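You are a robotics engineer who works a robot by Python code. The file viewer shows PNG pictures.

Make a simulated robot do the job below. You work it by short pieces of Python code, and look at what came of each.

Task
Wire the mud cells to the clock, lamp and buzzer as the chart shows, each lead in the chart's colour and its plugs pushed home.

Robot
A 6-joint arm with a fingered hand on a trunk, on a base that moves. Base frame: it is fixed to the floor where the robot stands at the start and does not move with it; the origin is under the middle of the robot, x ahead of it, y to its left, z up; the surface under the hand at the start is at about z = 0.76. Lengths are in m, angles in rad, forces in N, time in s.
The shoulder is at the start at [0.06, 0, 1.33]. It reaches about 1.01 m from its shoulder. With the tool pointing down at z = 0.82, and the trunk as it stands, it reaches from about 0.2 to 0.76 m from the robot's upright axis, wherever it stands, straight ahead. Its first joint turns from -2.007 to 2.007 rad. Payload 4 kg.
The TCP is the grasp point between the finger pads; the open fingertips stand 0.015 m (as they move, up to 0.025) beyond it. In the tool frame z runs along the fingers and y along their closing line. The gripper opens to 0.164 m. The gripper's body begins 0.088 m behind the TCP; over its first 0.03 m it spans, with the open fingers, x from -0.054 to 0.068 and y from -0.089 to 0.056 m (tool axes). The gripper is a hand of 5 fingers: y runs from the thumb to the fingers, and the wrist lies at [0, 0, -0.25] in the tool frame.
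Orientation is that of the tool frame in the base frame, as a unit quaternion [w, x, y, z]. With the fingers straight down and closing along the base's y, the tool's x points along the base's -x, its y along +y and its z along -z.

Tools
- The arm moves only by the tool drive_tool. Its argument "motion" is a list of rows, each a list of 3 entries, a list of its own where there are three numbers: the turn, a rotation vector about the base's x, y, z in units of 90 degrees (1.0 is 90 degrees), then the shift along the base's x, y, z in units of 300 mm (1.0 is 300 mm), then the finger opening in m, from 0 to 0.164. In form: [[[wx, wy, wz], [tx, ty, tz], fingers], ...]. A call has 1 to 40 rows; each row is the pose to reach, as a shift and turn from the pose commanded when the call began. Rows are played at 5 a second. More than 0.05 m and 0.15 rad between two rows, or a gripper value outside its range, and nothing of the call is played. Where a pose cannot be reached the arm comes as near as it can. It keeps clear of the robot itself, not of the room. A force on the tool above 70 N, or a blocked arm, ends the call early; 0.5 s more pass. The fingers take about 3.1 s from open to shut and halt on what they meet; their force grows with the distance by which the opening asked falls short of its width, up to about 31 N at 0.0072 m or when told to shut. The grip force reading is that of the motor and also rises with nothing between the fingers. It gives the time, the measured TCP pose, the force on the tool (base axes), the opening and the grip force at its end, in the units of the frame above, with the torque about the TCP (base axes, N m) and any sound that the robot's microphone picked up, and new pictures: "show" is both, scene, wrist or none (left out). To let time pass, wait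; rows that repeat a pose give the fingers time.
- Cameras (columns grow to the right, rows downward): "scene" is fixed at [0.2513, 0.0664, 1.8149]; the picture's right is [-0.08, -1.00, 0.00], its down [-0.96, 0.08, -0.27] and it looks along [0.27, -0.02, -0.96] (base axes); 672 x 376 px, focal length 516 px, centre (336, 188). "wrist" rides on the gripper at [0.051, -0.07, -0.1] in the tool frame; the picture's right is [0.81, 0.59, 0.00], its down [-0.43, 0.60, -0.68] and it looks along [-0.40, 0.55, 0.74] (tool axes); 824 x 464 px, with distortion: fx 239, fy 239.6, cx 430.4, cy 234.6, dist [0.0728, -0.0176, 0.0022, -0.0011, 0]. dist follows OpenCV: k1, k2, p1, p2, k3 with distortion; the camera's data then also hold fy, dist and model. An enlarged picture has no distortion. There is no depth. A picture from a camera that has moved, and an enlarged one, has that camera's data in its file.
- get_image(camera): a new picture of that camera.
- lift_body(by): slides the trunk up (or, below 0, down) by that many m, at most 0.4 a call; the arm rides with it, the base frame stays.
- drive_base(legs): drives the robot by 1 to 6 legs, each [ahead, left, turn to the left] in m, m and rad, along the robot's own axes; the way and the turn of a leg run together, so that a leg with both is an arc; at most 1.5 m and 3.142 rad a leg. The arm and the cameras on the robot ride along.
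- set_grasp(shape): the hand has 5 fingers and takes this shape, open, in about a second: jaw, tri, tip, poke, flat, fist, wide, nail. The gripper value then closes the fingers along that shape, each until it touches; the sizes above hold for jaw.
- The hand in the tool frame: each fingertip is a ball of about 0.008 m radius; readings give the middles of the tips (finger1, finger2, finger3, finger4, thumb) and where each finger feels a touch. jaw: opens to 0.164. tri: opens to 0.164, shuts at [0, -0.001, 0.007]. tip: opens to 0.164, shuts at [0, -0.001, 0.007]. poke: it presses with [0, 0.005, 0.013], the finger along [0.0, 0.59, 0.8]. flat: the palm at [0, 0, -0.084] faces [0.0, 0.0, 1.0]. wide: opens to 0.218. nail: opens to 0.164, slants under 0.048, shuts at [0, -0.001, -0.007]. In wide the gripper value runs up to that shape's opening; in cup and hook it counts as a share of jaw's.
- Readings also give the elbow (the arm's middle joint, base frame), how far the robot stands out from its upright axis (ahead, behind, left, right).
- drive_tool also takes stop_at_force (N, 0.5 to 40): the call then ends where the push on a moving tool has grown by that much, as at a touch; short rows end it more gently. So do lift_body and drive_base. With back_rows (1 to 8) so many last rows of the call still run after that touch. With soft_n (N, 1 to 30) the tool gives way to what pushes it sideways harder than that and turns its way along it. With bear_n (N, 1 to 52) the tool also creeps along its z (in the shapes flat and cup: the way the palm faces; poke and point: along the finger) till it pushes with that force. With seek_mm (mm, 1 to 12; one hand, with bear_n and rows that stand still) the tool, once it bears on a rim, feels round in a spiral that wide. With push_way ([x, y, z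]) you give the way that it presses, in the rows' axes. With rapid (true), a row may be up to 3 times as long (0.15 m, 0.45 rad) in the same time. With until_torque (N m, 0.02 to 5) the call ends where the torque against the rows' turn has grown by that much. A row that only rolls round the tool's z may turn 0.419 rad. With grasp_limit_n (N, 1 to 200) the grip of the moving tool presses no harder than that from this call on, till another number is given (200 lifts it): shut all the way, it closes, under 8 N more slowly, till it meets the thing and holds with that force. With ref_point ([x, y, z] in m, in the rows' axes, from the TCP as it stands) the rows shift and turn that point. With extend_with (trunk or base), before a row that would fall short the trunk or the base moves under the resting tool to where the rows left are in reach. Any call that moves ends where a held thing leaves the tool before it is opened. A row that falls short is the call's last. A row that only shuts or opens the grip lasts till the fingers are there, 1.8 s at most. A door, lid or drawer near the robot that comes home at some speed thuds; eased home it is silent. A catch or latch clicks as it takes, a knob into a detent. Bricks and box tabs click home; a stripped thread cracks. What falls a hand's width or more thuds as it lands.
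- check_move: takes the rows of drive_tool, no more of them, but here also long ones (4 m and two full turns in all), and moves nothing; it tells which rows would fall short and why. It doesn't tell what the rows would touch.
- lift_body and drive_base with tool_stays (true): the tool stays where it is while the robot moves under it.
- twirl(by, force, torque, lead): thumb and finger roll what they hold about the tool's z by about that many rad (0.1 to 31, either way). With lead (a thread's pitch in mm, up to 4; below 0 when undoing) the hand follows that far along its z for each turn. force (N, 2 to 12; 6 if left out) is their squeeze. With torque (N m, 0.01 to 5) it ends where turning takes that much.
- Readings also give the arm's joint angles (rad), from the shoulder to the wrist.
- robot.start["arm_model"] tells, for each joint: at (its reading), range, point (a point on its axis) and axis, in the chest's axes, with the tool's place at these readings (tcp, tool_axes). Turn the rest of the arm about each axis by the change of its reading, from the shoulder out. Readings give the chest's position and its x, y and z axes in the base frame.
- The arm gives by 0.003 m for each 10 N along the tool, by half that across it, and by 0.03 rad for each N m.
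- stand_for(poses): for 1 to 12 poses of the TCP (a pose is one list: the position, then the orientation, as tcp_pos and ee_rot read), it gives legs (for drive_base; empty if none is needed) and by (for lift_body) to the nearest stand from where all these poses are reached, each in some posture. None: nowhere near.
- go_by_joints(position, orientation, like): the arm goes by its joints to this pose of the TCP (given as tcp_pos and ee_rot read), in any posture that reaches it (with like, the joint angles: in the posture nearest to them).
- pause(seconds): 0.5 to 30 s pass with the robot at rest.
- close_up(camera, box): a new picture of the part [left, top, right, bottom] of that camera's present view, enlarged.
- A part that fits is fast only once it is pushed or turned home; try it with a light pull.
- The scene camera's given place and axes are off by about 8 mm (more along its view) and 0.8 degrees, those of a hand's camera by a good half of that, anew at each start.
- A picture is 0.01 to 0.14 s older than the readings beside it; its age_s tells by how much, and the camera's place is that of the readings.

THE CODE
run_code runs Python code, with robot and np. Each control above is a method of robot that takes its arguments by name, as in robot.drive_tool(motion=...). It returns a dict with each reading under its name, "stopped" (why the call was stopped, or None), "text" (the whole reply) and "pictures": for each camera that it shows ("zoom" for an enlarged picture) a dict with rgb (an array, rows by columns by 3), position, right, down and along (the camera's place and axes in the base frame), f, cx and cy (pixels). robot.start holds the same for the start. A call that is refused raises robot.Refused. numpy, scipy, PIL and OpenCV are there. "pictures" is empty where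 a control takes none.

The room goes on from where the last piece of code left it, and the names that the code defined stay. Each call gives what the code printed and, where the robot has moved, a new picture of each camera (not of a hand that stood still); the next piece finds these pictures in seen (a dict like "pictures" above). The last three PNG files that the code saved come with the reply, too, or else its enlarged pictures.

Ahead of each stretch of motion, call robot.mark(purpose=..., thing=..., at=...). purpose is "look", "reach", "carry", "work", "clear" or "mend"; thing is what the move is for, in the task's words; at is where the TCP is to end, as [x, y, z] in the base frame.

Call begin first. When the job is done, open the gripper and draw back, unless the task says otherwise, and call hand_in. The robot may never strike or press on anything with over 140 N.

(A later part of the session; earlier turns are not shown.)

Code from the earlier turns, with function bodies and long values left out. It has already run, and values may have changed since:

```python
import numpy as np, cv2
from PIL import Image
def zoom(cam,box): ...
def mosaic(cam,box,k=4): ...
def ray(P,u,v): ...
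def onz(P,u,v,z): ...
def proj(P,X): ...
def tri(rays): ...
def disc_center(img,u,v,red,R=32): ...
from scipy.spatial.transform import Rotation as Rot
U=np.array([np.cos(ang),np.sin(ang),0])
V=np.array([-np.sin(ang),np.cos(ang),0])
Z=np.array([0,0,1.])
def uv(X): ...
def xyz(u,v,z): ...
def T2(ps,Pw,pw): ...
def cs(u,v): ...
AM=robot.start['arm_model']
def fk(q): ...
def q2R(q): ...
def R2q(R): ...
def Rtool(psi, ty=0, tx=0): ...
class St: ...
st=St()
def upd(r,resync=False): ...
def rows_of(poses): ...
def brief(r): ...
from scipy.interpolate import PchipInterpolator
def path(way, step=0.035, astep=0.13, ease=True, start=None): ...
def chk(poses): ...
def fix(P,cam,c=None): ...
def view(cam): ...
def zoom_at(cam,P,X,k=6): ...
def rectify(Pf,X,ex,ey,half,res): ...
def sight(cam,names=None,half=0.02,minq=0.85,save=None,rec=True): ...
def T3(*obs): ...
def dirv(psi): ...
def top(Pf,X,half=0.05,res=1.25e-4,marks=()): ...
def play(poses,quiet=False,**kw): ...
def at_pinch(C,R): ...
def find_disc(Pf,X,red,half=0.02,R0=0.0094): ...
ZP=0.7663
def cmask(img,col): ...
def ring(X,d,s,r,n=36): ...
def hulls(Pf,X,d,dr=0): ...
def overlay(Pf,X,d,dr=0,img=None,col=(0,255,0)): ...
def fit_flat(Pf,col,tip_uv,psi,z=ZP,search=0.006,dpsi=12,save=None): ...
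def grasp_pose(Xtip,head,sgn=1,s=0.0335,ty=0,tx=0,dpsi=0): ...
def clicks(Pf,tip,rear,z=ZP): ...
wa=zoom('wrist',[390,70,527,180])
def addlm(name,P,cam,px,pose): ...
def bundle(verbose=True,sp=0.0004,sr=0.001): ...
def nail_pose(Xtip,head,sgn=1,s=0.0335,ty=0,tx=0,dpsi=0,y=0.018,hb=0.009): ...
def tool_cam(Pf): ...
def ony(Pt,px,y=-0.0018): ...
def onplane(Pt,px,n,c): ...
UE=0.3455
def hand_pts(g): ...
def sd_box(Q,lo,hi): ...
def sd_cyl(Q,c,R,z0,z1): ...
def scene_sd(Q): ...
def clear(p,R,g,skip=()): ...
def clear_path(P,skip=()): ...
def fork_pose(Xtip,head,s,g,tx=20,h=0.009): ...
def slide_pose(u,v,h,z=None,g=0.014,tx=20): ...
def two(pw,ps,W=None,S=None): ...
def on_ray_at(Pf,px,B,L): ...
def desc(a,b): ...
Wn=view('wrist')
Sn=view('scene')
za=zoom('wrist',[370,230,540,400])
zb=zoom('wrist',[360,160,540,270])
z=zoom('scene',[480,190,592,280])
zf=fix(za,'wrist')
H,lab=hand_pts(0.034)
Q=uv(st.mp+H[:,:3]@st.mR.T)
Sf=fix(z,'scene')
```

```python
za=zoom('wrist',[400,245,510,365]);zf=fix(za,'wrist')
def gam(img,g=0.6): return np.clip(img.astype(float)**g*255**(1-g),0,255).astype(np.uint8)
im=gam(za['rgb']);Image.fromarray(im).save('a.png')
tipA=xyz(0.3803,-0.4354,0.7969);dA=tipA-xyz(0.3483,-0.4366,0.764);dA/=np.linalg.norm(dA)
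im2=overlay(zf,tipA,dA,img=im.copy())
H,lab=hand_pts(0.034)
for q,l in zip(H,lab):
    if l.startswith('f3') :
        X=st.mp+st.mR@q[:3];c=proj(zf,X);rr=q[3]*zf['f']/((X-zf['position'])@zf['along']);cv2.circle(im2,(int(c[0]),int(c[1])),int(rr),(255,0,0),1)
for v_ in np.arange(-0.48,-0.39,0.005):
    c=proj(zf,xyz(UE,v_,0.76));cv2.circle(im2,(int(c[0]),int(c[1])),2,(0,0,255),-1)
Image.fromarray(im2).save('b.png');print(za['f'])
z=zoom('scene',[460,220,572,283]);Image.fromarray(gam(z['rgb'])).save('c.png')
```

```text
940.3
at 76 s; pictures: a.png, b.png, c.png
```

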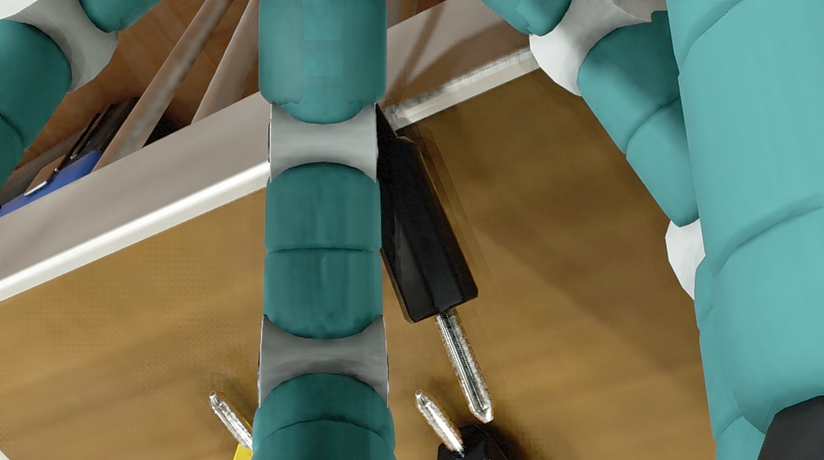

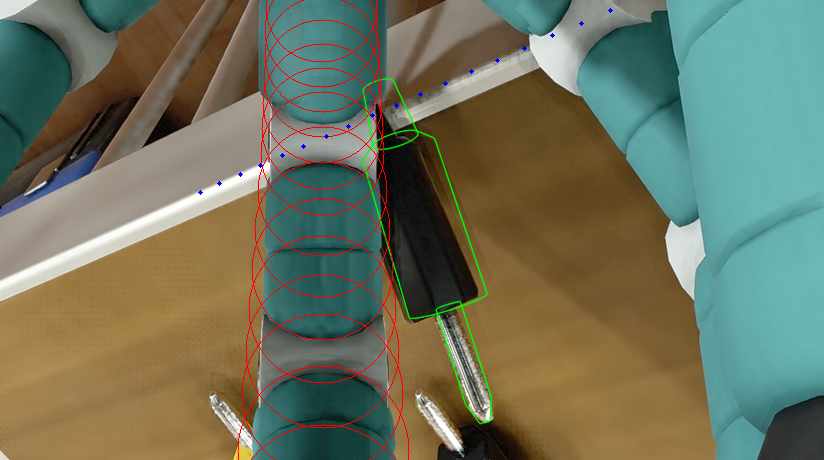

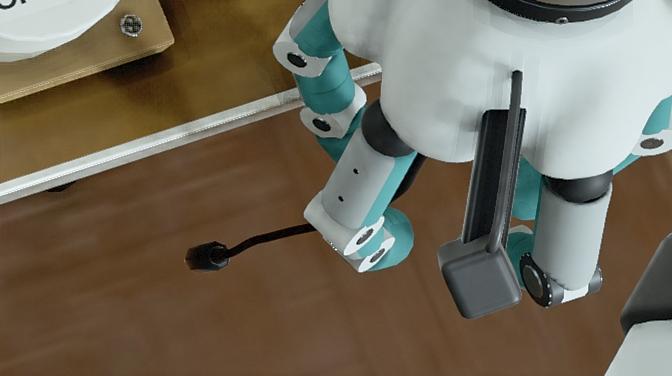

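```python
waf=fix(wa,'wrist')
print('shadow offsets',uv(onz(waf,505,45,0.76)-onz(waf,395,52,ZP)),uv(onz(waf,680,345,0.76)-onz(waf,590,357,ZP)))
zb=zoom('wrist',[400,245,560,405]);zbf=fix(zb,'wrist')
img=top(zbf,xyz(0.39,-0.43,0.76),0.07,2e-4,marks=[xyz(0.3455,-0.436,0.76)]);Image.fromarray(gam(img,0.9)).save('a.png')
img=top(waf,xyz(0.52,-0.39,0.76),0.07,2e-4);Image.fromarray(gam(img,0.9)).save('b.png')
for zt in (0.775,0.785,0.795,0.805):
    t=onz(zf,487,420,zt);b=on_ray_at(zf,(445,307),t,0.017)
    print(desc(t,b[0]),desc(t,b[1]))
```

```text
shadow offsets [ 0.0193  0.0084 -0.0063] [ 0.0198  0.0086 -0.0063]
tip [ 0.403  -0.4494  0.775 ] rear [ 0.3872 -0.45    0.7622] len 0.0204 droop -38.9 head 2.2 tip [ 0.403  -0.4494  0.775 ] rear [ 0.3872 -0.45    0.7622] len 0.0204 droop -38.9 head 2.2
tip [ 0.3925 -0.4428  0.785 ] rear [ 0.378  -0.4433  0.7733] len 0.0187 droop -38.9 head 2.2 tip [ 0.3925 -0.4428  0.785 ] rear [ 0.378  -0.4433  0.7733] len 0.0187 droop -38.9 head 2.2
tip [ 0.382  -0.4362  0.795 ] rear [ 0.3692 -0.437   0.7838] len 0.0170 droop -41.0 head 3.6 tip [ 0.382  -0.4362  0.795 ] rear [ 0.3684 -0.4364  0.7848] len 0.0170 droop -36.8 head 0.9
tip [ 0.3715 -0.4296  0.805 ] rear [ 0.3639 -0.4331  0.7902] len 0.0170 droop -60.4 head 25.2 tip [ 0.3715 -0.4296  0.805 ] rear [ 0.3553 -0.4269  0.8006] len 0.0170 droop -15.1 head -9.3
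at 76 s; pictures: a.png, b.png
```

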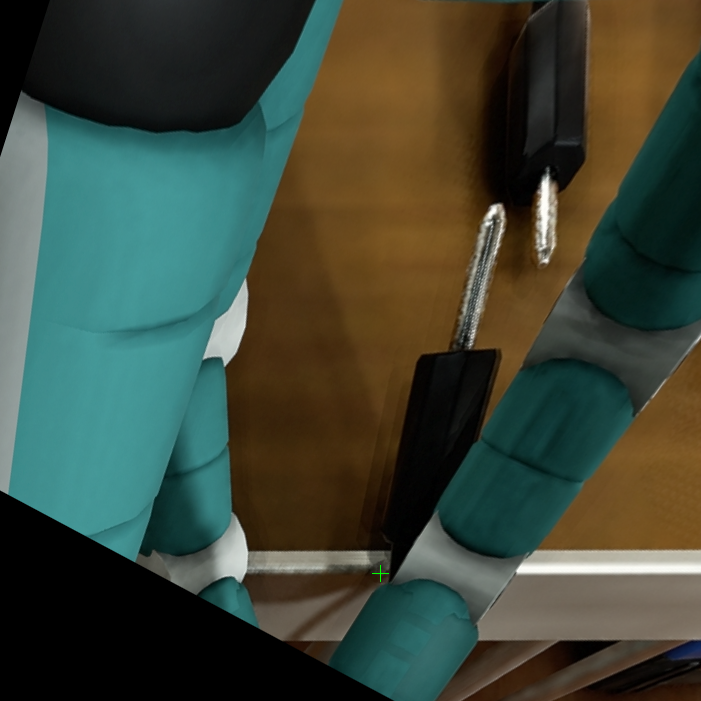

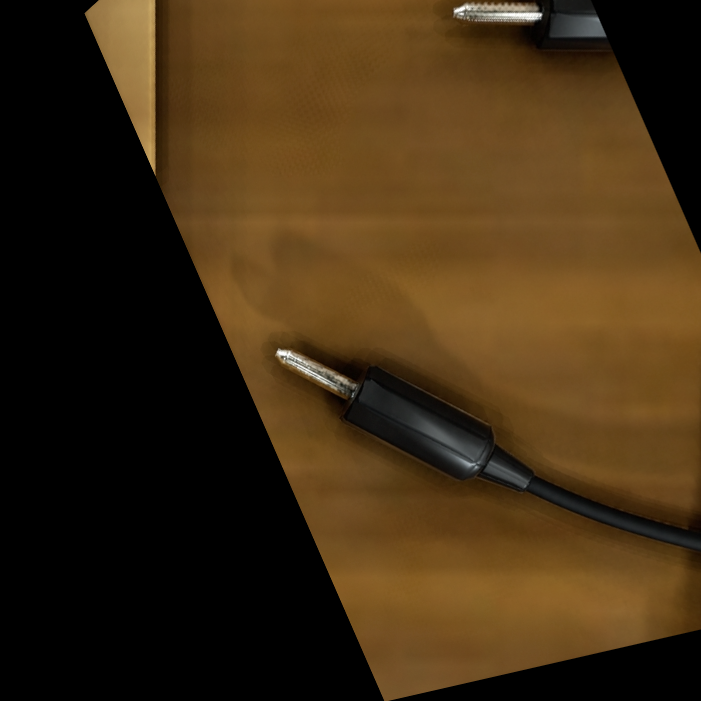

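```python
f3=np.array([-0.588*0.025,0.809*0.025,0.0067]);R0=st.R
off=st.mp-st.p
def f3pose(u,v,z_,g=0.034): return (xyz(u,v,z_)-R0@f3-0.5*off,R0,g)
robot.mark(purpose='mend',thing='black lead, hanging at the table edge',at=f3pose(0.372,-0.44,0.779)[0].tolist())
W=[(0.327,-0.4355,0.7705),(0.333,-0.438,0.7745),(0.340,-0.4395,0.778),(0.346,-0.440,0.7802),(0.353,-0.440,0.7800),(0.360,-0.440,0.7793),(0.367,-0.440,0.7790),(0.372,-0.440,0.7790)]
r=play([f3pose(*w) for w in W])
za=zoom('wrist',[360,160,540,300]);Image.fromarray(gam(za['rgb'],0.75)).save('a.png')
```

```text
t 77.7 uvz [ 0.3558 -0.4255  0.7912] err mm [ 0.7  0.3 -0.5] deg [-0.32  0.22 -0.11] F [-0.1, 0.5, -0.1] T [0.06, -0.01, -0.02] gap 0.0342 grip 0.0 stopped None
  q [0.595, 1.328, 0.0, 1.372, -0.4, 0.724, -0.482] chest [0.0034, -0.0005, 1.329]
   fingertips: [[0.0241, -0.0081, 0.0066], [0.015, 0.0197, 0.0061], [-0.0151, 0.0199, 0.0059], [-0.0245, -0.0087, 0.0067], [0.0, -0.0244, 0.007]]
   joints allow a turn about the tool's z of: [3.491, -2.443]
at 78 s; pictures: scene, wrist, a.png
```

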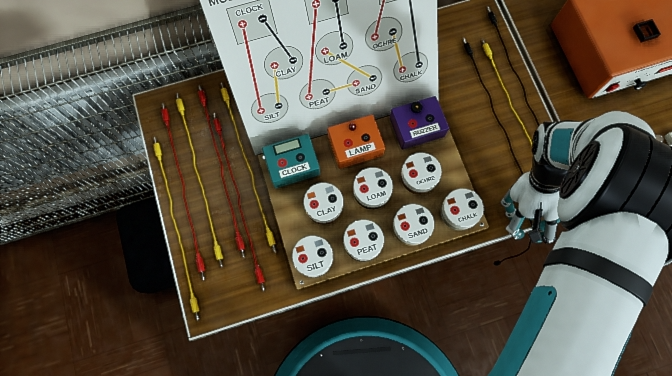

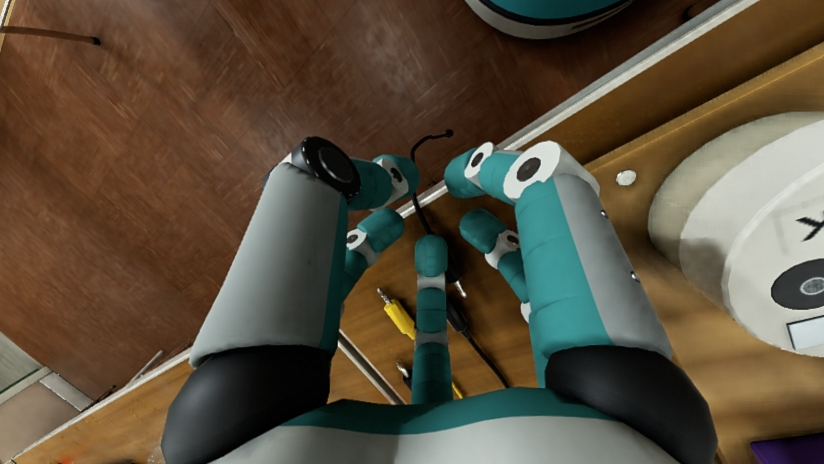

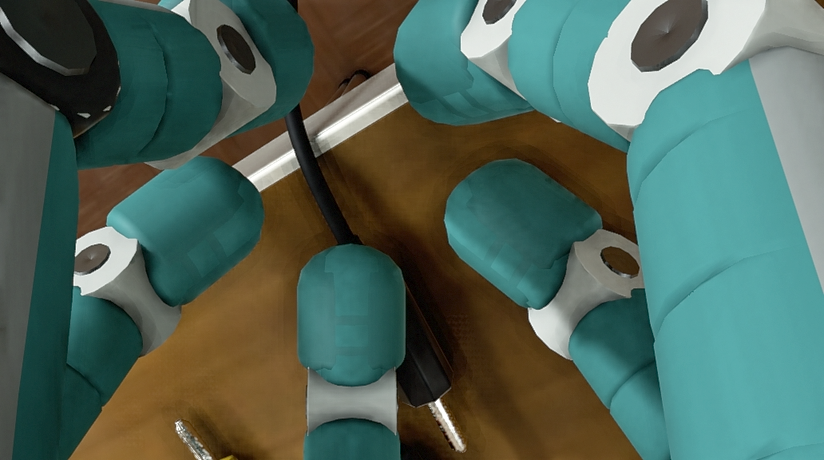

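```python
zf=fix(za,'wrist')
XA,hA=clicks(zf,(461,449),(348,238))
b=onz(zf,348,238,0.7663)
for a in on_ray_at(zf,(461,449),b,0.055): print(desc(a,b))
b=onz(zf,348,238,0.7645)
for a in on_ray_at(zf,(461,449),b,0.055): print(desc(a,b))
print('f3',uv(st.mp+st.mR@np.array([-0.0151,0.0199,0.0059])),'f2',uv(st.mp+st.mR@np.array([0.015,0.0197,0.0061])))
print('cable at edge',uv(onz(zf,300,135,0.762)))
```

```text
tip [ 0.4209 -0.4473  0.7663] heading -7.0 len 0.056
tip [ 0.42   -0.4466  0.7677] rear [ 0.3654 -0.4405  0.7663] len 0.0550 droop -1.5 head -6.4
tip [ 0.3899 -0.4242  0.8127] rear [ 0.3654 -0.4405  0.7663] len 0.0550 droop -57.6 head 33.6
tip [ 0.4205 -0.447   0.7669] rear [ 0.3659 -0.4413  0.7645] len 0.0550 droop -2.6 head -5.9
tip [ 0.3914 -0.4253  0.8105] rear [ 0.3659 -0.4413  0.7645] len 0.0550 droop -56.8 head 32.1
f3 [ 0.3724 -0.4406  0.7788] f2 [ 0.3722 -0.4105  0.7786]
cable at edge [ 0.3431 -0.4382  0.762 ]
at 78 s; pictures: none, as the robot has not moved
```

```python
def f3g(u,v,z_,g):
    r_=g/2+0.008;return (xyz(u,v,z_)-R0@np.array([-0.588*r_,0.809*r_,0.0062])-0.5*off,R0,g)
def forkg(u,v,z_,g,R=None):
    R=R0 if R is None else R
    r_=g/2+0.008;return (xyz(u,v,z_)-R@np.array([0,0.809*r_,0.0062])-0.5*off,R,g)
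P=[f3g(0.3724,-0.441,0.7778,0.034),f3g(0.3724,-0.4412,0.7776,0.028),f3g(0.3724,-0.4412,0.7776,0.023),f3g(0.3724,-0.4412,0.7776,0.018),f3g(0.3724,-0.4412,0.7776,0.018),
   forkg(0.372,-0.437,0.7765,0.018),forkg(0.372,-0.4405,0.774,0.018),forkg(0.373,-0.440,0.7715,0.018),forkg(0.380,-0.437,0.7705,0.018),forkg(0.39,-0.433,0.7705,0.018),forkg(0.40,-0.430,0.7705,0.018),forkg(0.41,-0.428,0.7705,0.018)]
robot.mark(purpose='mend',thing='black lead, hanging at the table edge',at=P[-1][0].tolist())
r=play(P)
za=zoom('wrist',[360,160,540,300]);Image.fromarray(gam(za['rgb'],0.75)).save('a.png')
```

```text
t 80.7 uvz [ 0.3978 -0.4283  0.7846] err mm [-1.1 -0.3  4.1] deg [-0.55  0.11 -0.07] F [-3.2, -0.6, 11.0] T [-0.1, -0.16, -0.03] gap 0.0169 grip 0.0 stopped None
  q [0.545, 1.408, 0.0, 1.201, -0.346, 0.813, -0.492] chest [0.0008, 0.0009, 1.329]
   fingertips: [[0.0166, -0.005, 0.0067], [0.0095, 0.0141, 0.0064], [-0.008, 0.0106, 0.0049], [-0.0171, -0.0055, 0.0065], [0.0001, -0.0171, 0.0071]]
   touch: [-, -, [-0.0101, 0.0182, 0.0086], -, -]
   joints allow a turn about the tool's z of: [3.491, -2.443]
at 81 s; pictures: scene, wrist, a.png
```

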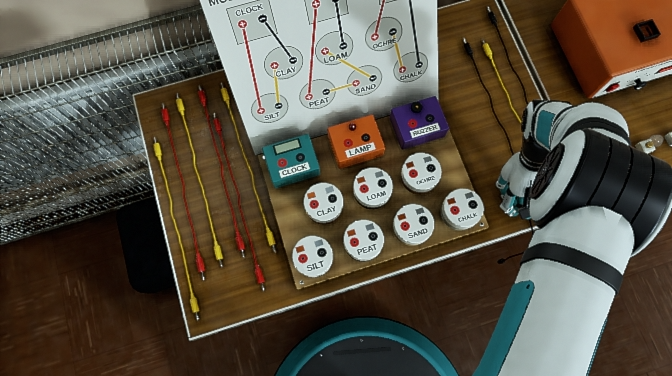

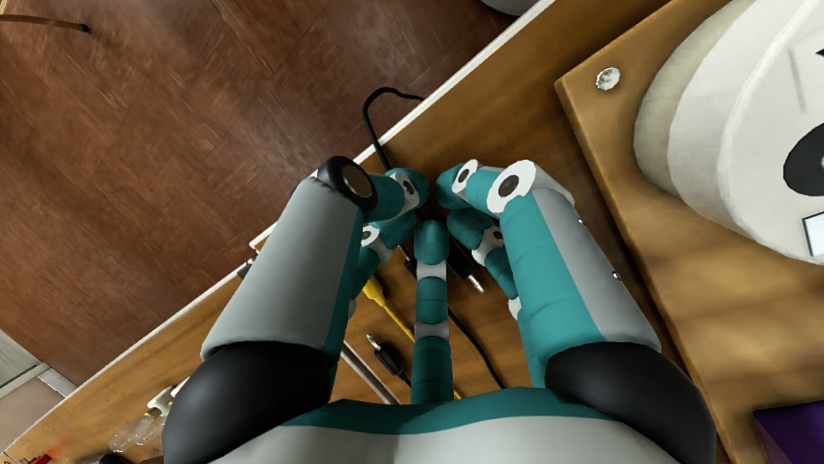

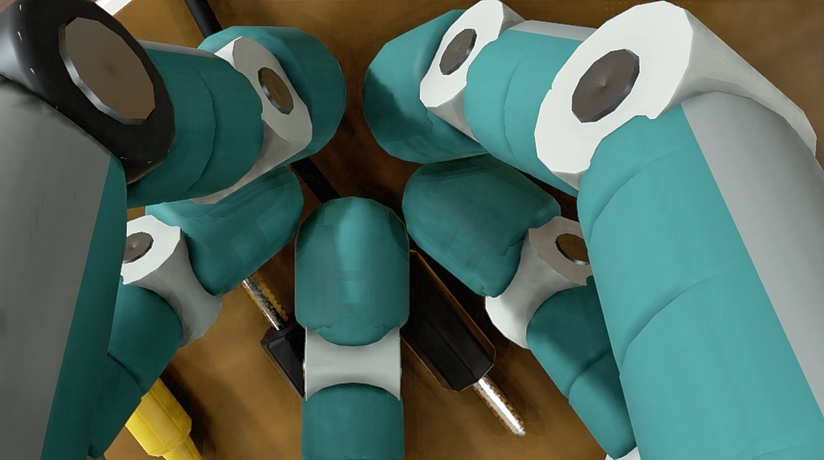

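```python
zf=fix(za,'wrist');XA,hA=clicks(zf,(521,433),(405,262))
p0=st.p.copy()
P=[(p0+Z*0.0028+0.004*U,R0,0.018)]
P+=path([(p0+Z*0.003+0.10*U+0.003*V,R0,0.018)],step=0.015,start=P[0])
r=play(P)
za=zoom('wrist',[360,160,540,300]);Image.fromarray(gam(za['rgb'],0.75)).save('a.png')
```

```text
tip [ 0.4616 -0.434   0.7663] heading -0.2 len 0.0447
t 83.1 uvz [ 0.4972 -0.4241  0.7846] err mm [-1.9  0.7  1.1] deg [-0.48  0.2  -0.09] F [-0.1, -0.9, 2.1] T [-0.02, -0.08, -0.01] gap 0.0174 grip 0.0 stopped None
  q [0.436, 1.609, 0.0, 0.742, -0.25, 1.082, -0.511] chest [0.0028, -0.0014, 1.3295]
   fingertips: [[0.0166, -0.005, 0.0067], [0.0095, 0.0141, 0.0064], [-0.0098, 0.0159, 0.0077], [-0.0171, -0.0055, 0.0065], [0.0001, -0.0171, 0.0071]]
   touch: [-, -, [-0.0153, 0.0276, 0.0052], -, -]
   joints allow a turn about the tool's z of: [3.491, -2.443]
at 83 s; pictures: scene, wrist, a.png
```

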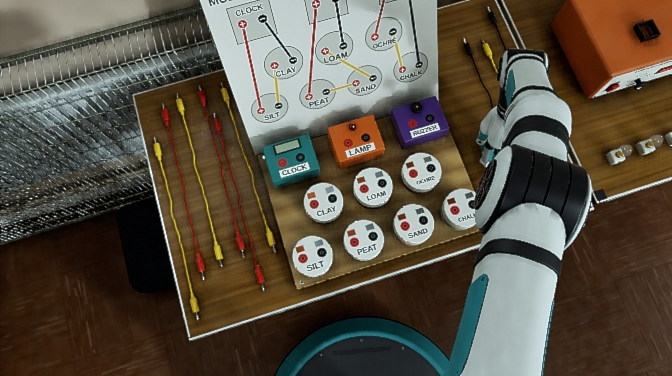

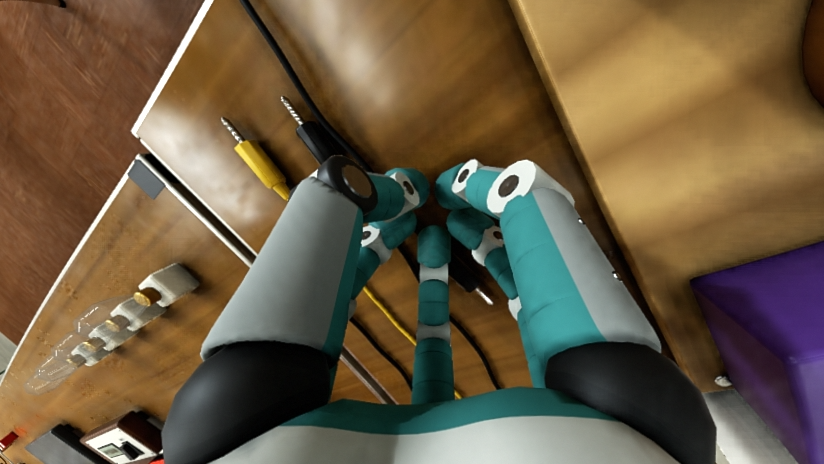

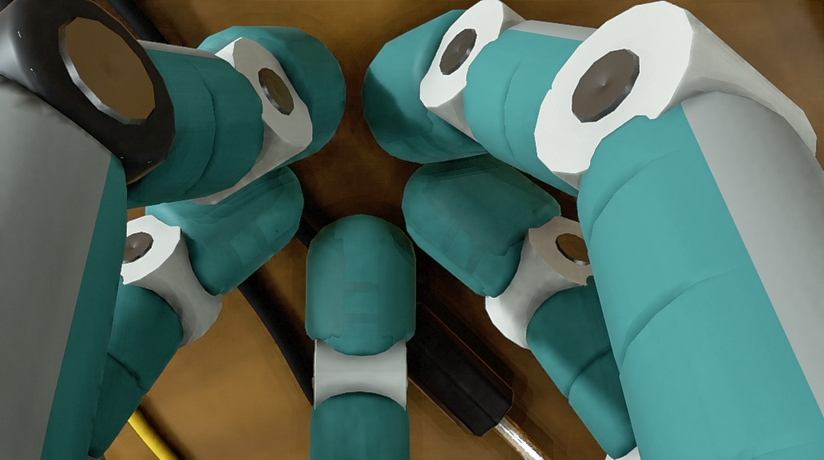

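```python
f3n=np.array([-0.010,0.0138,0.0065]);F3=st.p+st.R@f3n;print(uv(F3))
def f3R(X,tx): R=Rtool(90,0,tx);return (X-R@f3n,R,0.018)
P=path([f3R(F3+0.05*U,10),f3R(F3+0.10*U,1)],step=0.015)
chk(P);chk(path([f3R(F3+0.16*U,0)]));chk(path([f3R(F3+0.16*U,-4)]))
```

```text
[ 0.5097 -0.4352  0.7727]
every row is in reach
fingertips at the last pose, as now bent (base frame): [[0.668, -0.267, 0.772], [0.688, -0.268, 0.773], [0.692, -0.288, 0.773], [0.674, -0.299, 0.773], [0.66, -0.285, 0.773]]
would fall short: row 4, 5, 6, 7 (row 4: the arm is stretched; short by 0.019 m and 0.035 rad; the last pose is in reach with the trunk moved by -0.1 m; with extend_with the robot looks for a place from which the rows are in reach)
fingertips at the last pose, as now bent (base frame): [[0.726, -0.253, 0.772], [0.746, -0.255, 0.773], [0.751, -0.274, 0.773], [0.733, -0.285, 0.772], [0.718, -0.271, 0.772]]
would fall short: row 5, 6, 7 (row 5: the arm is stretched; short by 0.012 m and 0.017 rad; the last pose is in reach with the trunk moved by -0.05 m; with extend_with the robot looks for a place from which the rows are in reach)
fingertips at the last pose, as now bent (base frame): [[0.726, -0.253, 0.771], [0.746, -0.255, 0.773], [0.751, -0.274, 0.773], [0.733, -0.285, 0.771], [0.718, -0.271, 0.77]]
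at 84 s; pictures: scene, wrist
```

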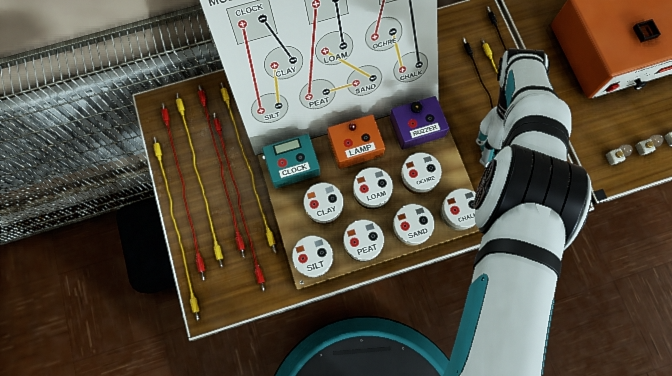

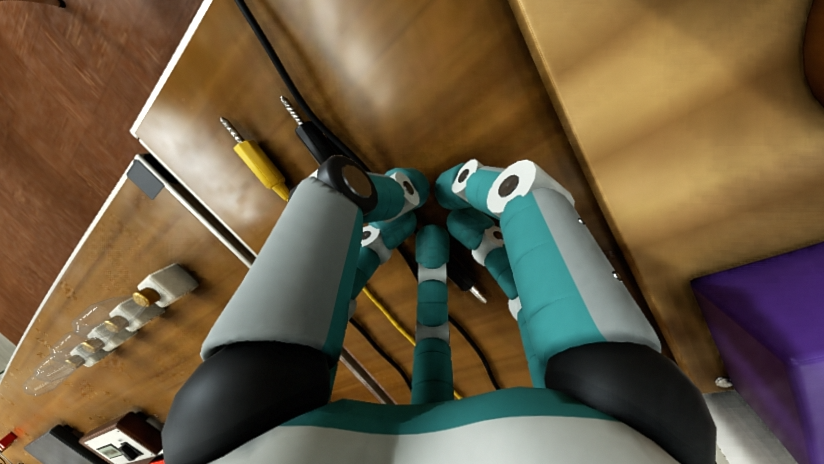

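```python
P=path([f3R(F3+0.05*U-0.001*Z,10),f3R(F3+0.105*U-0.0015*Z,0)],step=0.015)
robot.mark(purpose='mend',thing='black lead, hanging at the table edge',at=P[-1][0].tolist())
r=play(P)
za=zoom('wrist',[360,160,540,320]);Image.fromarray(gam(za['rgb'],0.75)).save('a.png')
z=zoom('scene',[470,190,600,290]);Image.fromarray(gam(z['rgb'],0.75)).save('c.png')
```

```text
t 86.0 uvz [ 0.6016 -0.426   0.7772] err mm [ 0.9 -0.5 -0.5] deg [-0.59  0.18 -0.36] F [0.3, -0.1, -0.7] T [0.02, 0.0, 0.0] gap 0.0175 grip 0.0 stopped None
  q [0.421, 1.641, 0.0, 0.648, -0.014, 0.85, -0.632] chest [0.0033, -0.0014, 1.3295]
   fingertips: [[0.0166, -0.005, 0.0067], [0.0095, 0.0141, 0.0064], [-0.0103, 0.0136, 0.0077], [-0.0171, -0.0055, 0.0065], [0.0001, -0.0171, 0.0071]]
   joints allow a turn about the tool's z of: [3.665, -2.269]
at 87 s; pictures: scene, wrist, a.png, c.png
```

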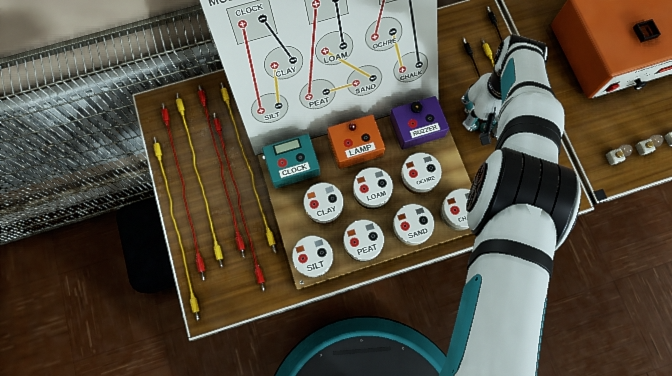

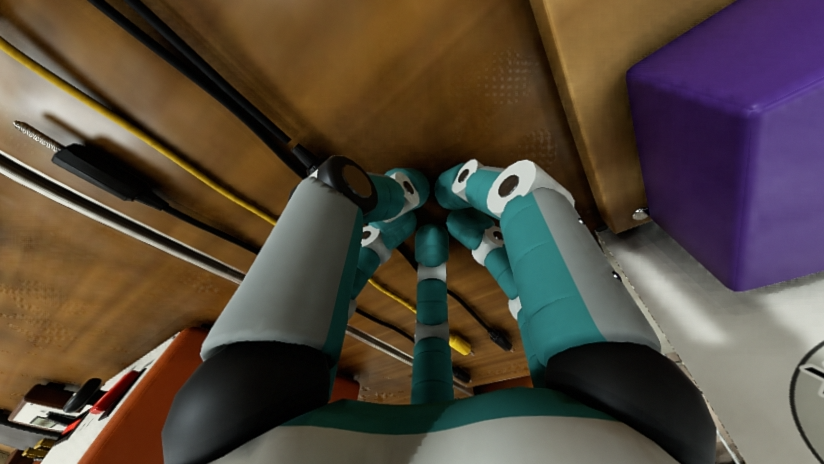

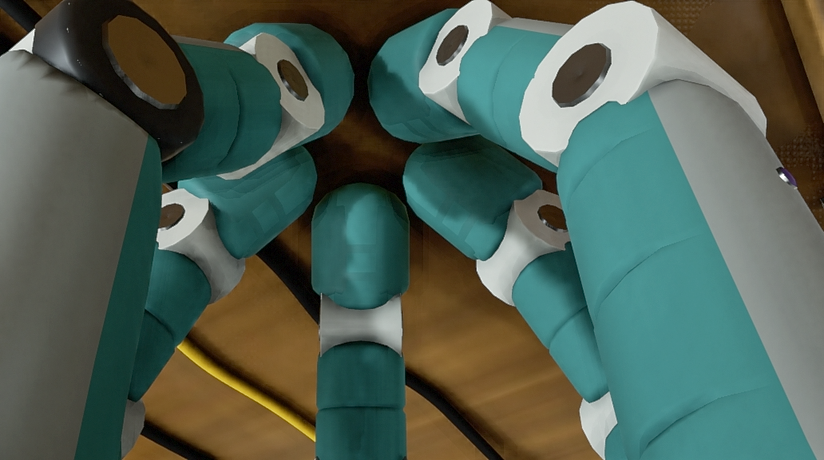

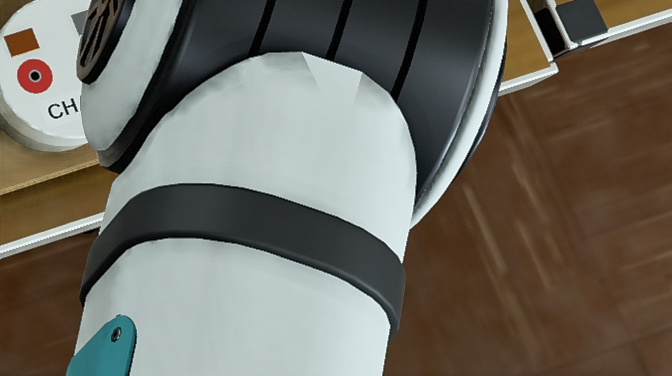

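```python
za=zoom('wrist',[200,60,420,260]);zf=fix(za,'wrist');Image.fromarray(gam(za['rgb'],0.75)).save('a.png')
Wn=view('wrist');Image.fromarray(gam(top(fix(Wn,'wrist'),xyz(0.56,-0.46,0.763),0.10,2.5e-4),0.75)).save('b.png')
print(uv(onz(fix(Wn,'wrist'),295,150,0.766)))
```

```text
[ 0.5349 -0.4568  0.766 ]
at 90 s; pictures: a.png, b.png
```

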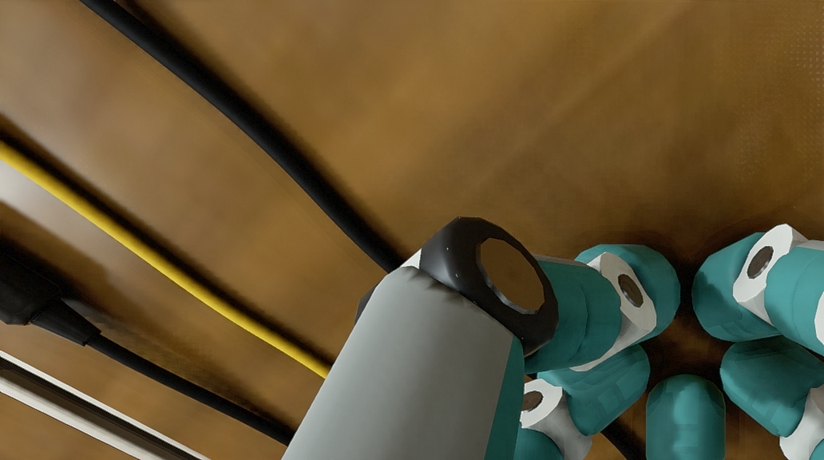

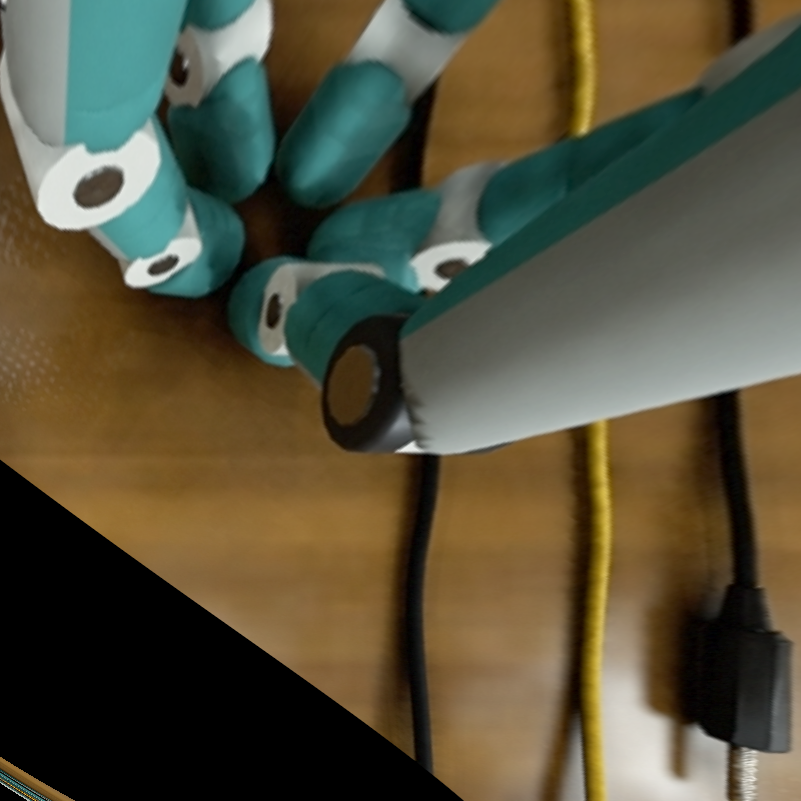

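```python
robot.mark(purpose='mend',thing='black lead, slid toward the edge',at=xyz(0.27,-0.43,0.87).tolist())
r=play(path([(st.p+Z*0.04-0.01*U,st.R,0.03),(xyz(0.45,-0.43,0.88),Rtool(90,0,5),0.04),(xyz(0.28,-0.43,0.87),Rtool(90,0,5),0.05)],step=0.035))
z=zoom('scene',[400,160,640,376]);Image.fromarray(gam(z['rgb'],0.75)).save('c.png')
```

```text
t 92.9 uvz [ 0.2799 -0.4302  0.8687] err mm [-0.  -0.2 -1.3] deg [-0.41 -0.16 -0.34] F [0.2, 0.3, -0.8] T [-0.02, 0.03, -0.01] gap 0.0493 grip 0.1 stopped None
  q [0.815, 0.988, 0.0, 1.836, -0.223, 0.363, -0.827] chest [0.0015, -0.0021, 1.3297]
   fingertips: [[0.0307, -0.0104, 0.0066], [0.0192, 0.0268, 0.0057], [-0.0197, 0.0271, 0.0071], [-0.0308, -0.0097, 0.0071], [0.0005, -0.0322, 0.0073]]
   joints allow a turn about the tool's z of: [3.84, -2.094]
at 93 s; pictures: scene, wrist, c.png
```

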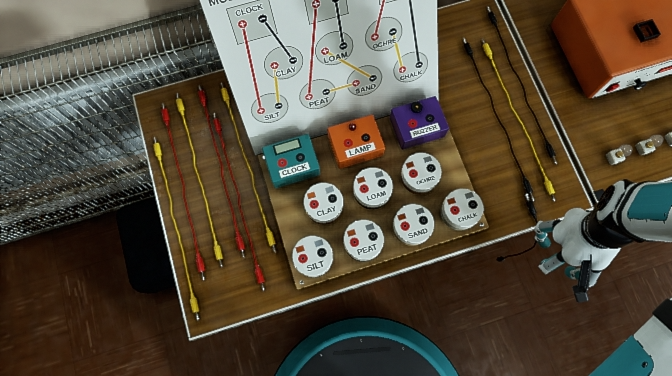

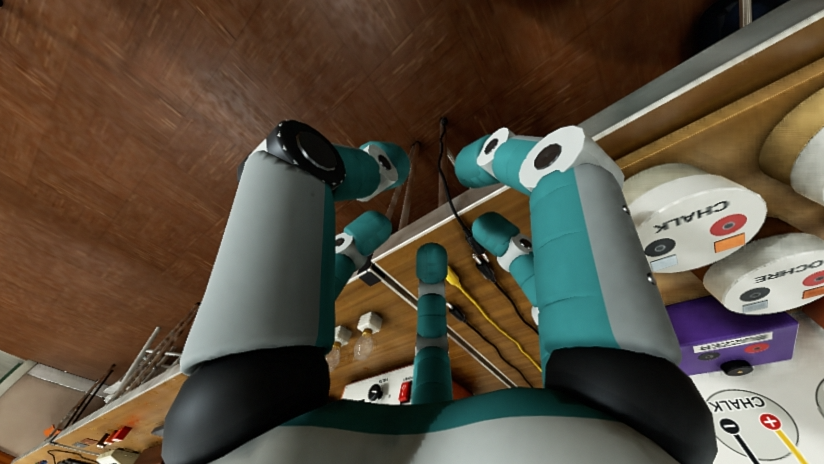

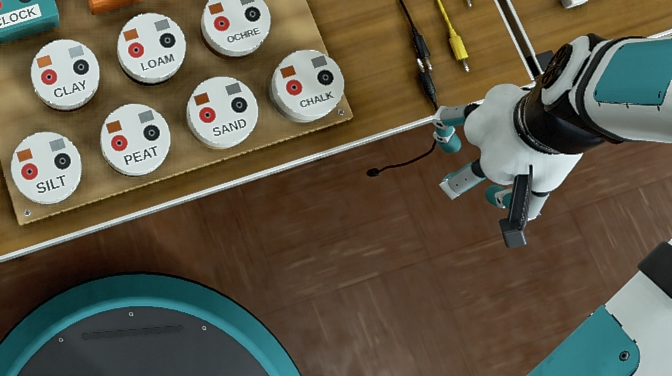

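```python
import time
za=zoom('wrist',[410,100,540,300]);zf=fix(za,'wrist');Image.fromarray(gam(za['rgb'],0.75)).save('a.png')
z=zoom('scene',[470,190,582,275]);Image.fromarray(gam(z['rgb'],0.75)).save('c.png')
time.sleep(2)
zb=zoom('wrist',[410,100,540,300]);Image.fromarray(gam(zb['rgb'],0.75)).save('b.png')
```

```text
at 93 s; pictures: a.png, c.png, b.png
```

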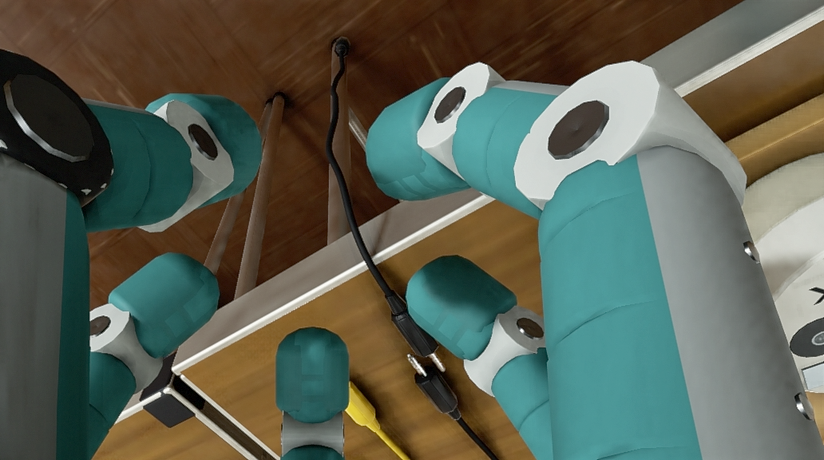

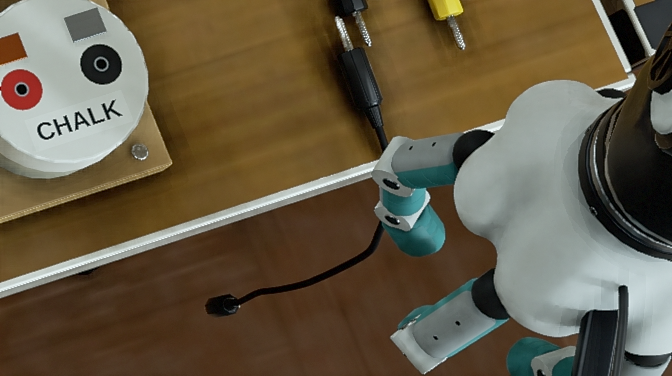

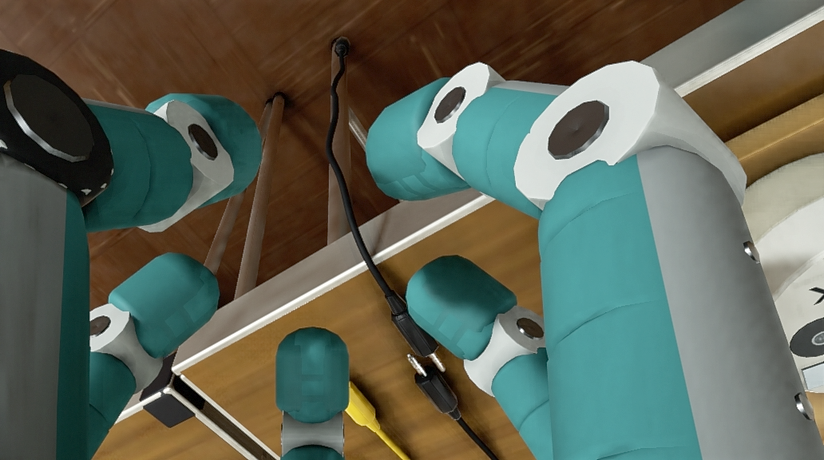

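```python
a,e1=two((342,46),(216,306),za,z);print('B',uv(a),e1)
for pw,ps in (((443,370),(340,18)),((391,298),(378,125))):
    b,e=two(pw,ps,za,z);print(uv(b),e)
LIM=np.array(AM['range']);ACT=[0,1,3,4,5,6]
def ik(p,R,q0,cz):
    q=np.array(q0,float);c=np.array([0.001,-0.001,cz])
    for it in range(60):
        t,Rt,pts=fk(q);e=np.r_[p-c-t,0.3*Rot.from_matrix(R@Rt.T).as_rotvec()]
        if np.linalg.norm(e)<2e-4: break
        J=np.zeros((6,6))
        for j,i in enumerate(ACT):
            dq=q.copy();dq[i]+=1e-5;t2,R2,_=fk(dq);J[:,j]=np.r_[t2-t,0.3*Rot.from_matrix(R2@Rt.T).as_rotvec()]/1e-5
        d=np.linalg.solve(J.T@J+1e-5*np.eye(6),J.T@e);d*=min(1,0.3/np.abs(d).max());q[ACT]+=d
    return q,np.linalg.norm(e),[x+c for x in pts]
def jpath(P,cz=None,q0=None,every=1):
    q=np.array(st.last['joint angles']) if q0 is None else q0;cz=st.last['chest position'][2] if cz is None else cz;out=[]
    for i,(p,R,g) in enumerate(P):
        q2,e,pts=ik(p,R,q,cz);m=np.minimum(q2-LIM[:,0],LIM[:,1]-q2)[ACT].min()
        if every and (i%every==0 or i==len(P)-1): print(i,q2[ACT].round(2),'dq %.2f'%np.abs(q2-q).max(),'e %.4f'%e,'margin %.2f'%m,'elbow',uv(pts[3]).round(2),'wrist',uv(pts[5]).round(2))
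        out.append((np.abs(q2-q).max(),e,m));q=q2
    o=np.array(out);print('max dq %.2f max e %.4f min margin %.2f'%(o[:,0].max(),o[:,1].max(),o[:,2].min()));return q
Bx=uv(a)
for psi in (90,60,35):
    R_=Rtool(psi,0,-33)
    q,e,pts=ik(xyz(Bx[0],Bx[1],0.47),R_,[0.8,1.2,0,1.8,0.5,-0.4,-1],1.05);print(psi,q,e,uv(pts[3]),uv(pts[5]))
    q,e,pts=ik(xyz(Bx[0],Bx[1],0.47),R_,[0.8,1.2,0,1.8,1.5,0.4,-2],1.05);print(psi,q,e,uv(pts[3]),uv(pts[5]))
```

```text
B [ 0.3215 -0.4542  0.4536] [0.0005 0.0005]
[ 0.4171 -0.4542  0.7687] [0.0007 0.0007]
[ 0.3646 -0.4524  0.7661] [0.0001 0.0001]
90 [ 1.064   1.3995  0.      1.5804 -1.5455 -0.55    0.3013] 9.263685229362475e-05 [ 0.1561 -0.3544  1.0725] [ 0.1852 -0.4541  0.6798]
90 [ 1.0638  1.3999  0.      1.5799  1.596   0.5501 -2.84  ] 2.1446946524218359e-07 [ 0.1562 -0.3544  1.0723] [ 0.1851 -0.4542  0.6797]
60 [ 0.9725  1.3687  0.      1.7565 -0.6905 -0.5621  0.0184] 0.00018209406203906076 [ 0.1865 -0.3433  1.0834] [ 0.2035 -0.3859  0.6798]
60 [ 0.9724  1.3691  0.      1.7557  2.4503  0.5618 -3.1222] 5.436782644120659e-07 [ 0.1865 -0.3433  1.0832] [ 0.2034 -0.386   0.6797]
35 [ 0.8315  1.3636  0.      1.816  -0.0916 -0.6129 -0.0073] 3.179344787551898e-06 [ 0.2314 -0.3218  1.0852] [ 0.2434 -0.3426  0.6798]
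35 [ 0.8315  1.3638  0.      1.8157  3.0501  0.6127 -3.149 ] 1.6441838774945496e-06 [ 0.2314 -0.3218  1.0851] [ 0.2433 -0.3425  0.6797]
at 93 s; pictures: none, as the robot has not moved
```

```python
def radial_psi(p): return np.degrees(np.arctan2(p[1],p[0]))-12.95+90
Bring=xyz(0.3215,-0.4542,0.472)
psiB=radial_psi(Bring);RB=Rtool(psiB,0,-33);print(psiB)
rad=-dirv(psiB-90)
p1=Bring+0.115*rad;p1[2]=0.83
P1=path([(xyz(0.262,-0.385,0.86),Rtool(55,0,0),0.05),(p1,Rtool(psiB,0,-14),0.055)],step=0.03)
jpath(P1,every=2);chk(P1);clear_path(P1)
pre=Bring-RB@np.array([0,0,0.007])-0.075*RB[:,2]
P2=path([(np.r_[(Bring+0.09*rad)[:2],0.62],Rtool(psiB,0,-27),0.055),(pre,RB,0.055)],step=0.03,start=(p1-0.13*Z,Rtool(psiB,0,-14),0.055))
q=jpath(P1,every=0);jpath(P2,cz=1.2,q0=ik(p1-0.13*Z,Rtool(psiB,0,-14),q,1.2)[0]);clear_path([(p1-d*Z,Rtool(psiB,0,-14),0.055) for d in np.linspace(0,0.13,8)]+P2)
# distance of the hand from the hanging cord
for p,R,g in [(p1-0.13*Z,Rtool(psiB,0,-14),0.055)]+P2+[(Bring-RB@np.array([0,0,0.007]),RB,0.055)]:
    H,lab=hand_pts(g);Q=uv(p+H[:,:3]@R.T);d=np.hypot(Q[:,0]-0.3215,Q[:,1]+0.4542)-H[:,3];print(round(d.min(),3),lab[d.argmin()],end='; ')
```

```text
35.292308910317274
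0 [ 0.82  0.99  1.84 -0.2   0.37 -0.79] dq 0.03 e 0.0001 margin 0.73 elbow [ 0.22 -0.29  1.49] wrist [ 0.3  -0.43  1.12]
2 [ 0.82  0.97  1.9  -0.16  0.32 -0.61] dq 0.09 e 0.0000 margin 0.67 elbow [ 0.21 -0.29  1.5 ] wrist [ 0.29 -0.41  1.12]
4 [ 0.84  0.96  1.97 -0.07  0.23 -0.48] dq 0.06 e 0.0000 margin 0.60 elbow [ 0.21 -0.29  1.5 ] wrist [ 0.27 -0.39  1.11]
6 [ 0.85  0.97  2.05  0.24  0.07 -0.58] dq 0.23 e 0.0000 margin 0.51 elbow [ 0.21 -0.29  1.5 ] wrist [ 0.25 -0.37  1.1 ]
8 [ 0.85  1.01  2.15  3.01  0.22 -3.17] dq 0.26 e 0.0001 margin -0.17 elbow [ 0.21 -0.29  1.48] wrist [ 0.23 -0.32  1.08]
9 [ 0.85  1.03  2.17  3.05  0.3  -3.17] dq 0.08 e 0.0000 margin -0.19 elbow [ 0.21 -0.3   1.48] wrist [ 0.22 -0.31  1.07]
max dq 2.51 max e 0.0002 min margin -0.19
would fall short: row 8, 9, 10, 11 (row 8: the arm can't take that pose from this posture; short by 0.008 m and 0.087 rad; another posture of the arm reaches the last pose; with extend_with the robot looks for a place from which the rows are in reach)
fingertips at the last pose, as now bent (base frame): [[0.345, -0.266, 0.821], [0.363, -0.299, 0.83], [0.338, -0.327, 0.83], [0.303, -0.312, 0.821], [0.307, -0.274, 0.815]]
min clearance (0.081, 'table', 'f2.0', 9) of 10 rows
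max dq 2.51 max e 0.0002 min margin -0.19
0 [ 0.85  1.08  2.15  3.05  0.39 -3.17] dq 0.09 e 0.0000 margin -0.19 elbow [ 0.22 -0.3   1.33] wrist [ 0.22 -0.3   0.93]
1 [ 0.85  1.19  2.11  3.05  0.54 -3.18] dq 0.15 e 0.0000 margin -0.19 elbow [ 0.22 -0.32  1.3 ] wrist [ 0.21 -0.29  0.89]
2 [ 0.86  1.3   2.04  3.05  0.64 -3.18] dq 0.10 e 0.0000 margin -0.19 elbow [ 0.22 -0.32  1.26] wrist [ 0.2  -0.29  0.86]
3 [ 0.86  1.39  1.96  3.05  0.7  -3.18] dq 0.09 e 0.0000 margin -0.19 elbow [ 0.22 -0.33  1.23] wrist [ 0.2  -0.29  0.82]
4 [ 0.85  1.47  1.86  3.05  0.73 -3.18] dq 0.10 e 0.0000 margin -0.18 elbow [ 0.23 -0.33  1.2 ] wrist [ 0.21 -0.29  0.79]
5 [ 0.85  1.55  1.75  3.04  0.73 -3.17] dq 0.10 e 0.0000 margin -0.18 elbow [ 0.23 -0.33  1.17] wrist [ 0.21 -0.3   0.76]
6 [ 0.85  1.59  1.7   3.04  0.72 -3.17] dq 0.06 e 0.0000 margin -0.18 elbow [ 0.23 -0.32  1.16] wrist [ 0.22 -0.31  0.75]
max dq 0.15 max e 0.0000 min margin -0.19
min clearance (0.0292, 'table', 'f2.2', 8) of 15 rows
0.075 f3.2; 0.074 f2.2; 0.068 f3.0; 0.059 f2.0; 0.049 f2.0; 0.037 f3.0; 0.024 f2.0; 0.018 f2.0; 0.008 body;
at 93 s; pictures: scene, wrist
```

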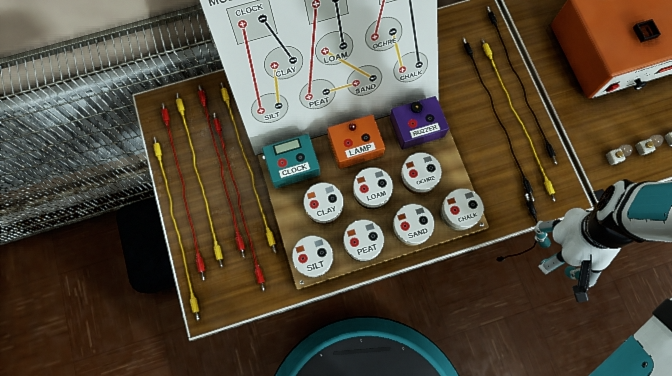

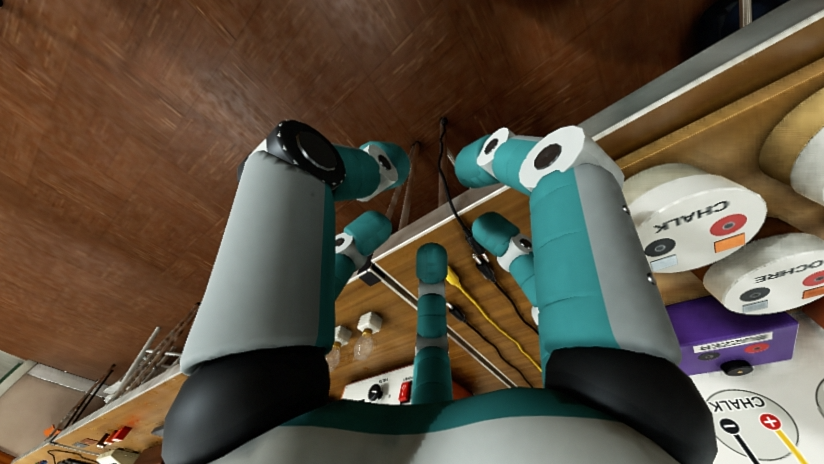

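```python
def jspace(qs,gs,cz,step=0.03,astep=0.12,end=None):
    qs=np.array(qs);d=np.r_[0,np.cumsum(np.abs(np.diff(qs,axis=0)).max(1))]
    f=PchipInterpolator(d,np.c_[qs,gs]);c=np.array([0.001,-0.001,cz]);W=[]
    S=f(np.linspace(0,d[-1],200));F=[fk(y[:7])[:2] for y in S]
    e0=st.p-(F[0][0]+c)
    cst=np.r_[0,np.cumsum([max(np.linalg.norm(b[0]-a[0])/step,Rot.from_matrix(b[1]@a[1].T).magnitude()/astep,np.abs(y1[:7]-y0[:7]).max()/0.2) for a,b,y0,y1 in zip(F[:-1],F[1:],S[:-1],S[1:])])]
    n=int(np.ceil(cst[-1]+1));w=np.ones(n);w[0]=w[-1]=0.5
    for t in np.cumsum(w)/w.sum():
        y=f(np.interp(t*cst[-1],cst,np.linspace(0,d[-1],200)));p,R,_=fk(y[:7]);W.append((p+c+e0*(1-t),R,y[7]))
    if end is not None: W[-1]=end
    return W
def radial_psi(p): return np.degrees(np.arctan2(p[1]+0.001,p[0]-0.06))-12.95+90
psiB=radial_psi(Bring);RB=Rtool(psiB,0,-33);print(psiB);rad=-dirv(psiB-90)
p1=Bring+0.12*rad;p1[2]=0.83;R1=Rtool(psiB,0,-14)
qn=np.array(st.last['joint angles'])
q1,e,_=ik(p1,R1,[0.85,1.0,0,2.1,0,-0.3,-0.1],1.3297);print(q1,e)
P1=jspace([qn,q1],[0.05,0.055],1.3297,end=(p1,R1,0.055));chk(P1);clear_path(P1)
pre=Bring-RB@np.array([0,0,0.007])-0.075*RB[:,2]
P2=path([(np.r_[(Bring+0.095*rad)[:2],0.62],Rtool(psiB,0,-27),0.055),(pre,RB,0.055)],step=0.03,start=(p1-0.13*Z,R1,0.055))
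jpath(P2,cz=1.2,q0=q1,every=2);clear_path([(p1-d*Z,R1,0.055) for d in np.linspace(0,0.13,8)]+P2)
```

```text
30.904566075674524
[ 0.8055  1.0298  0.      2.1839  0.0016 -0.3155 -0.0018] 5.386341678065288e-05
every row is in reach
fingertips at the last pose, as now bent (base frame): [[0.349, -0.257, 0.821], [0.365, -0.291, 0.83], [0.338, -0.318, 0.83], [0.304, -0.3, 0.821], [0.311, -0.262, 0.815]]
min clearance (0.0702, 'table', 'f2.0', 5) of 10 rows
0 [ 0.81  1.09  2.17  0.   -0.41 -0.  ] dq 0.09 e 0.0000 margin 0.40 elbow [ 0.23 -0.3   1.33] wrist [ 0.22 -0.29  0.92]
2 [ 0.81  1.3   2.05  0.   -0.66 -0.  ] dq 0.10 e 0.0000 margin 0.51 elbow [ 0.24 -0.31  1.26] wrist [ 0.21 -0.28  0.85]
4 [ 0.81  1.48  1.86  0.   -0.74 -0.  ] dq 0.10 e 0.0000 margin 0.67 elbow [ 0.24 -0.32  1.19] wrist [ 0.22 -0.28  0.79]
6 [ 0.81  1.59  1.7   0.   -0.72 -0.  ] dq 0.06 e 0.0000 margin 0.69 elbow [ 0.24 -0.32  1.16] wrist [ 0.23 -0.3   0.75]
max dq 0.15 max e 0.0000 min margin 0.40
min clearance (0.0253, 'table', 'f2.2', 8) of 15 rows
at 93 s; pictures: scene, wrist
```

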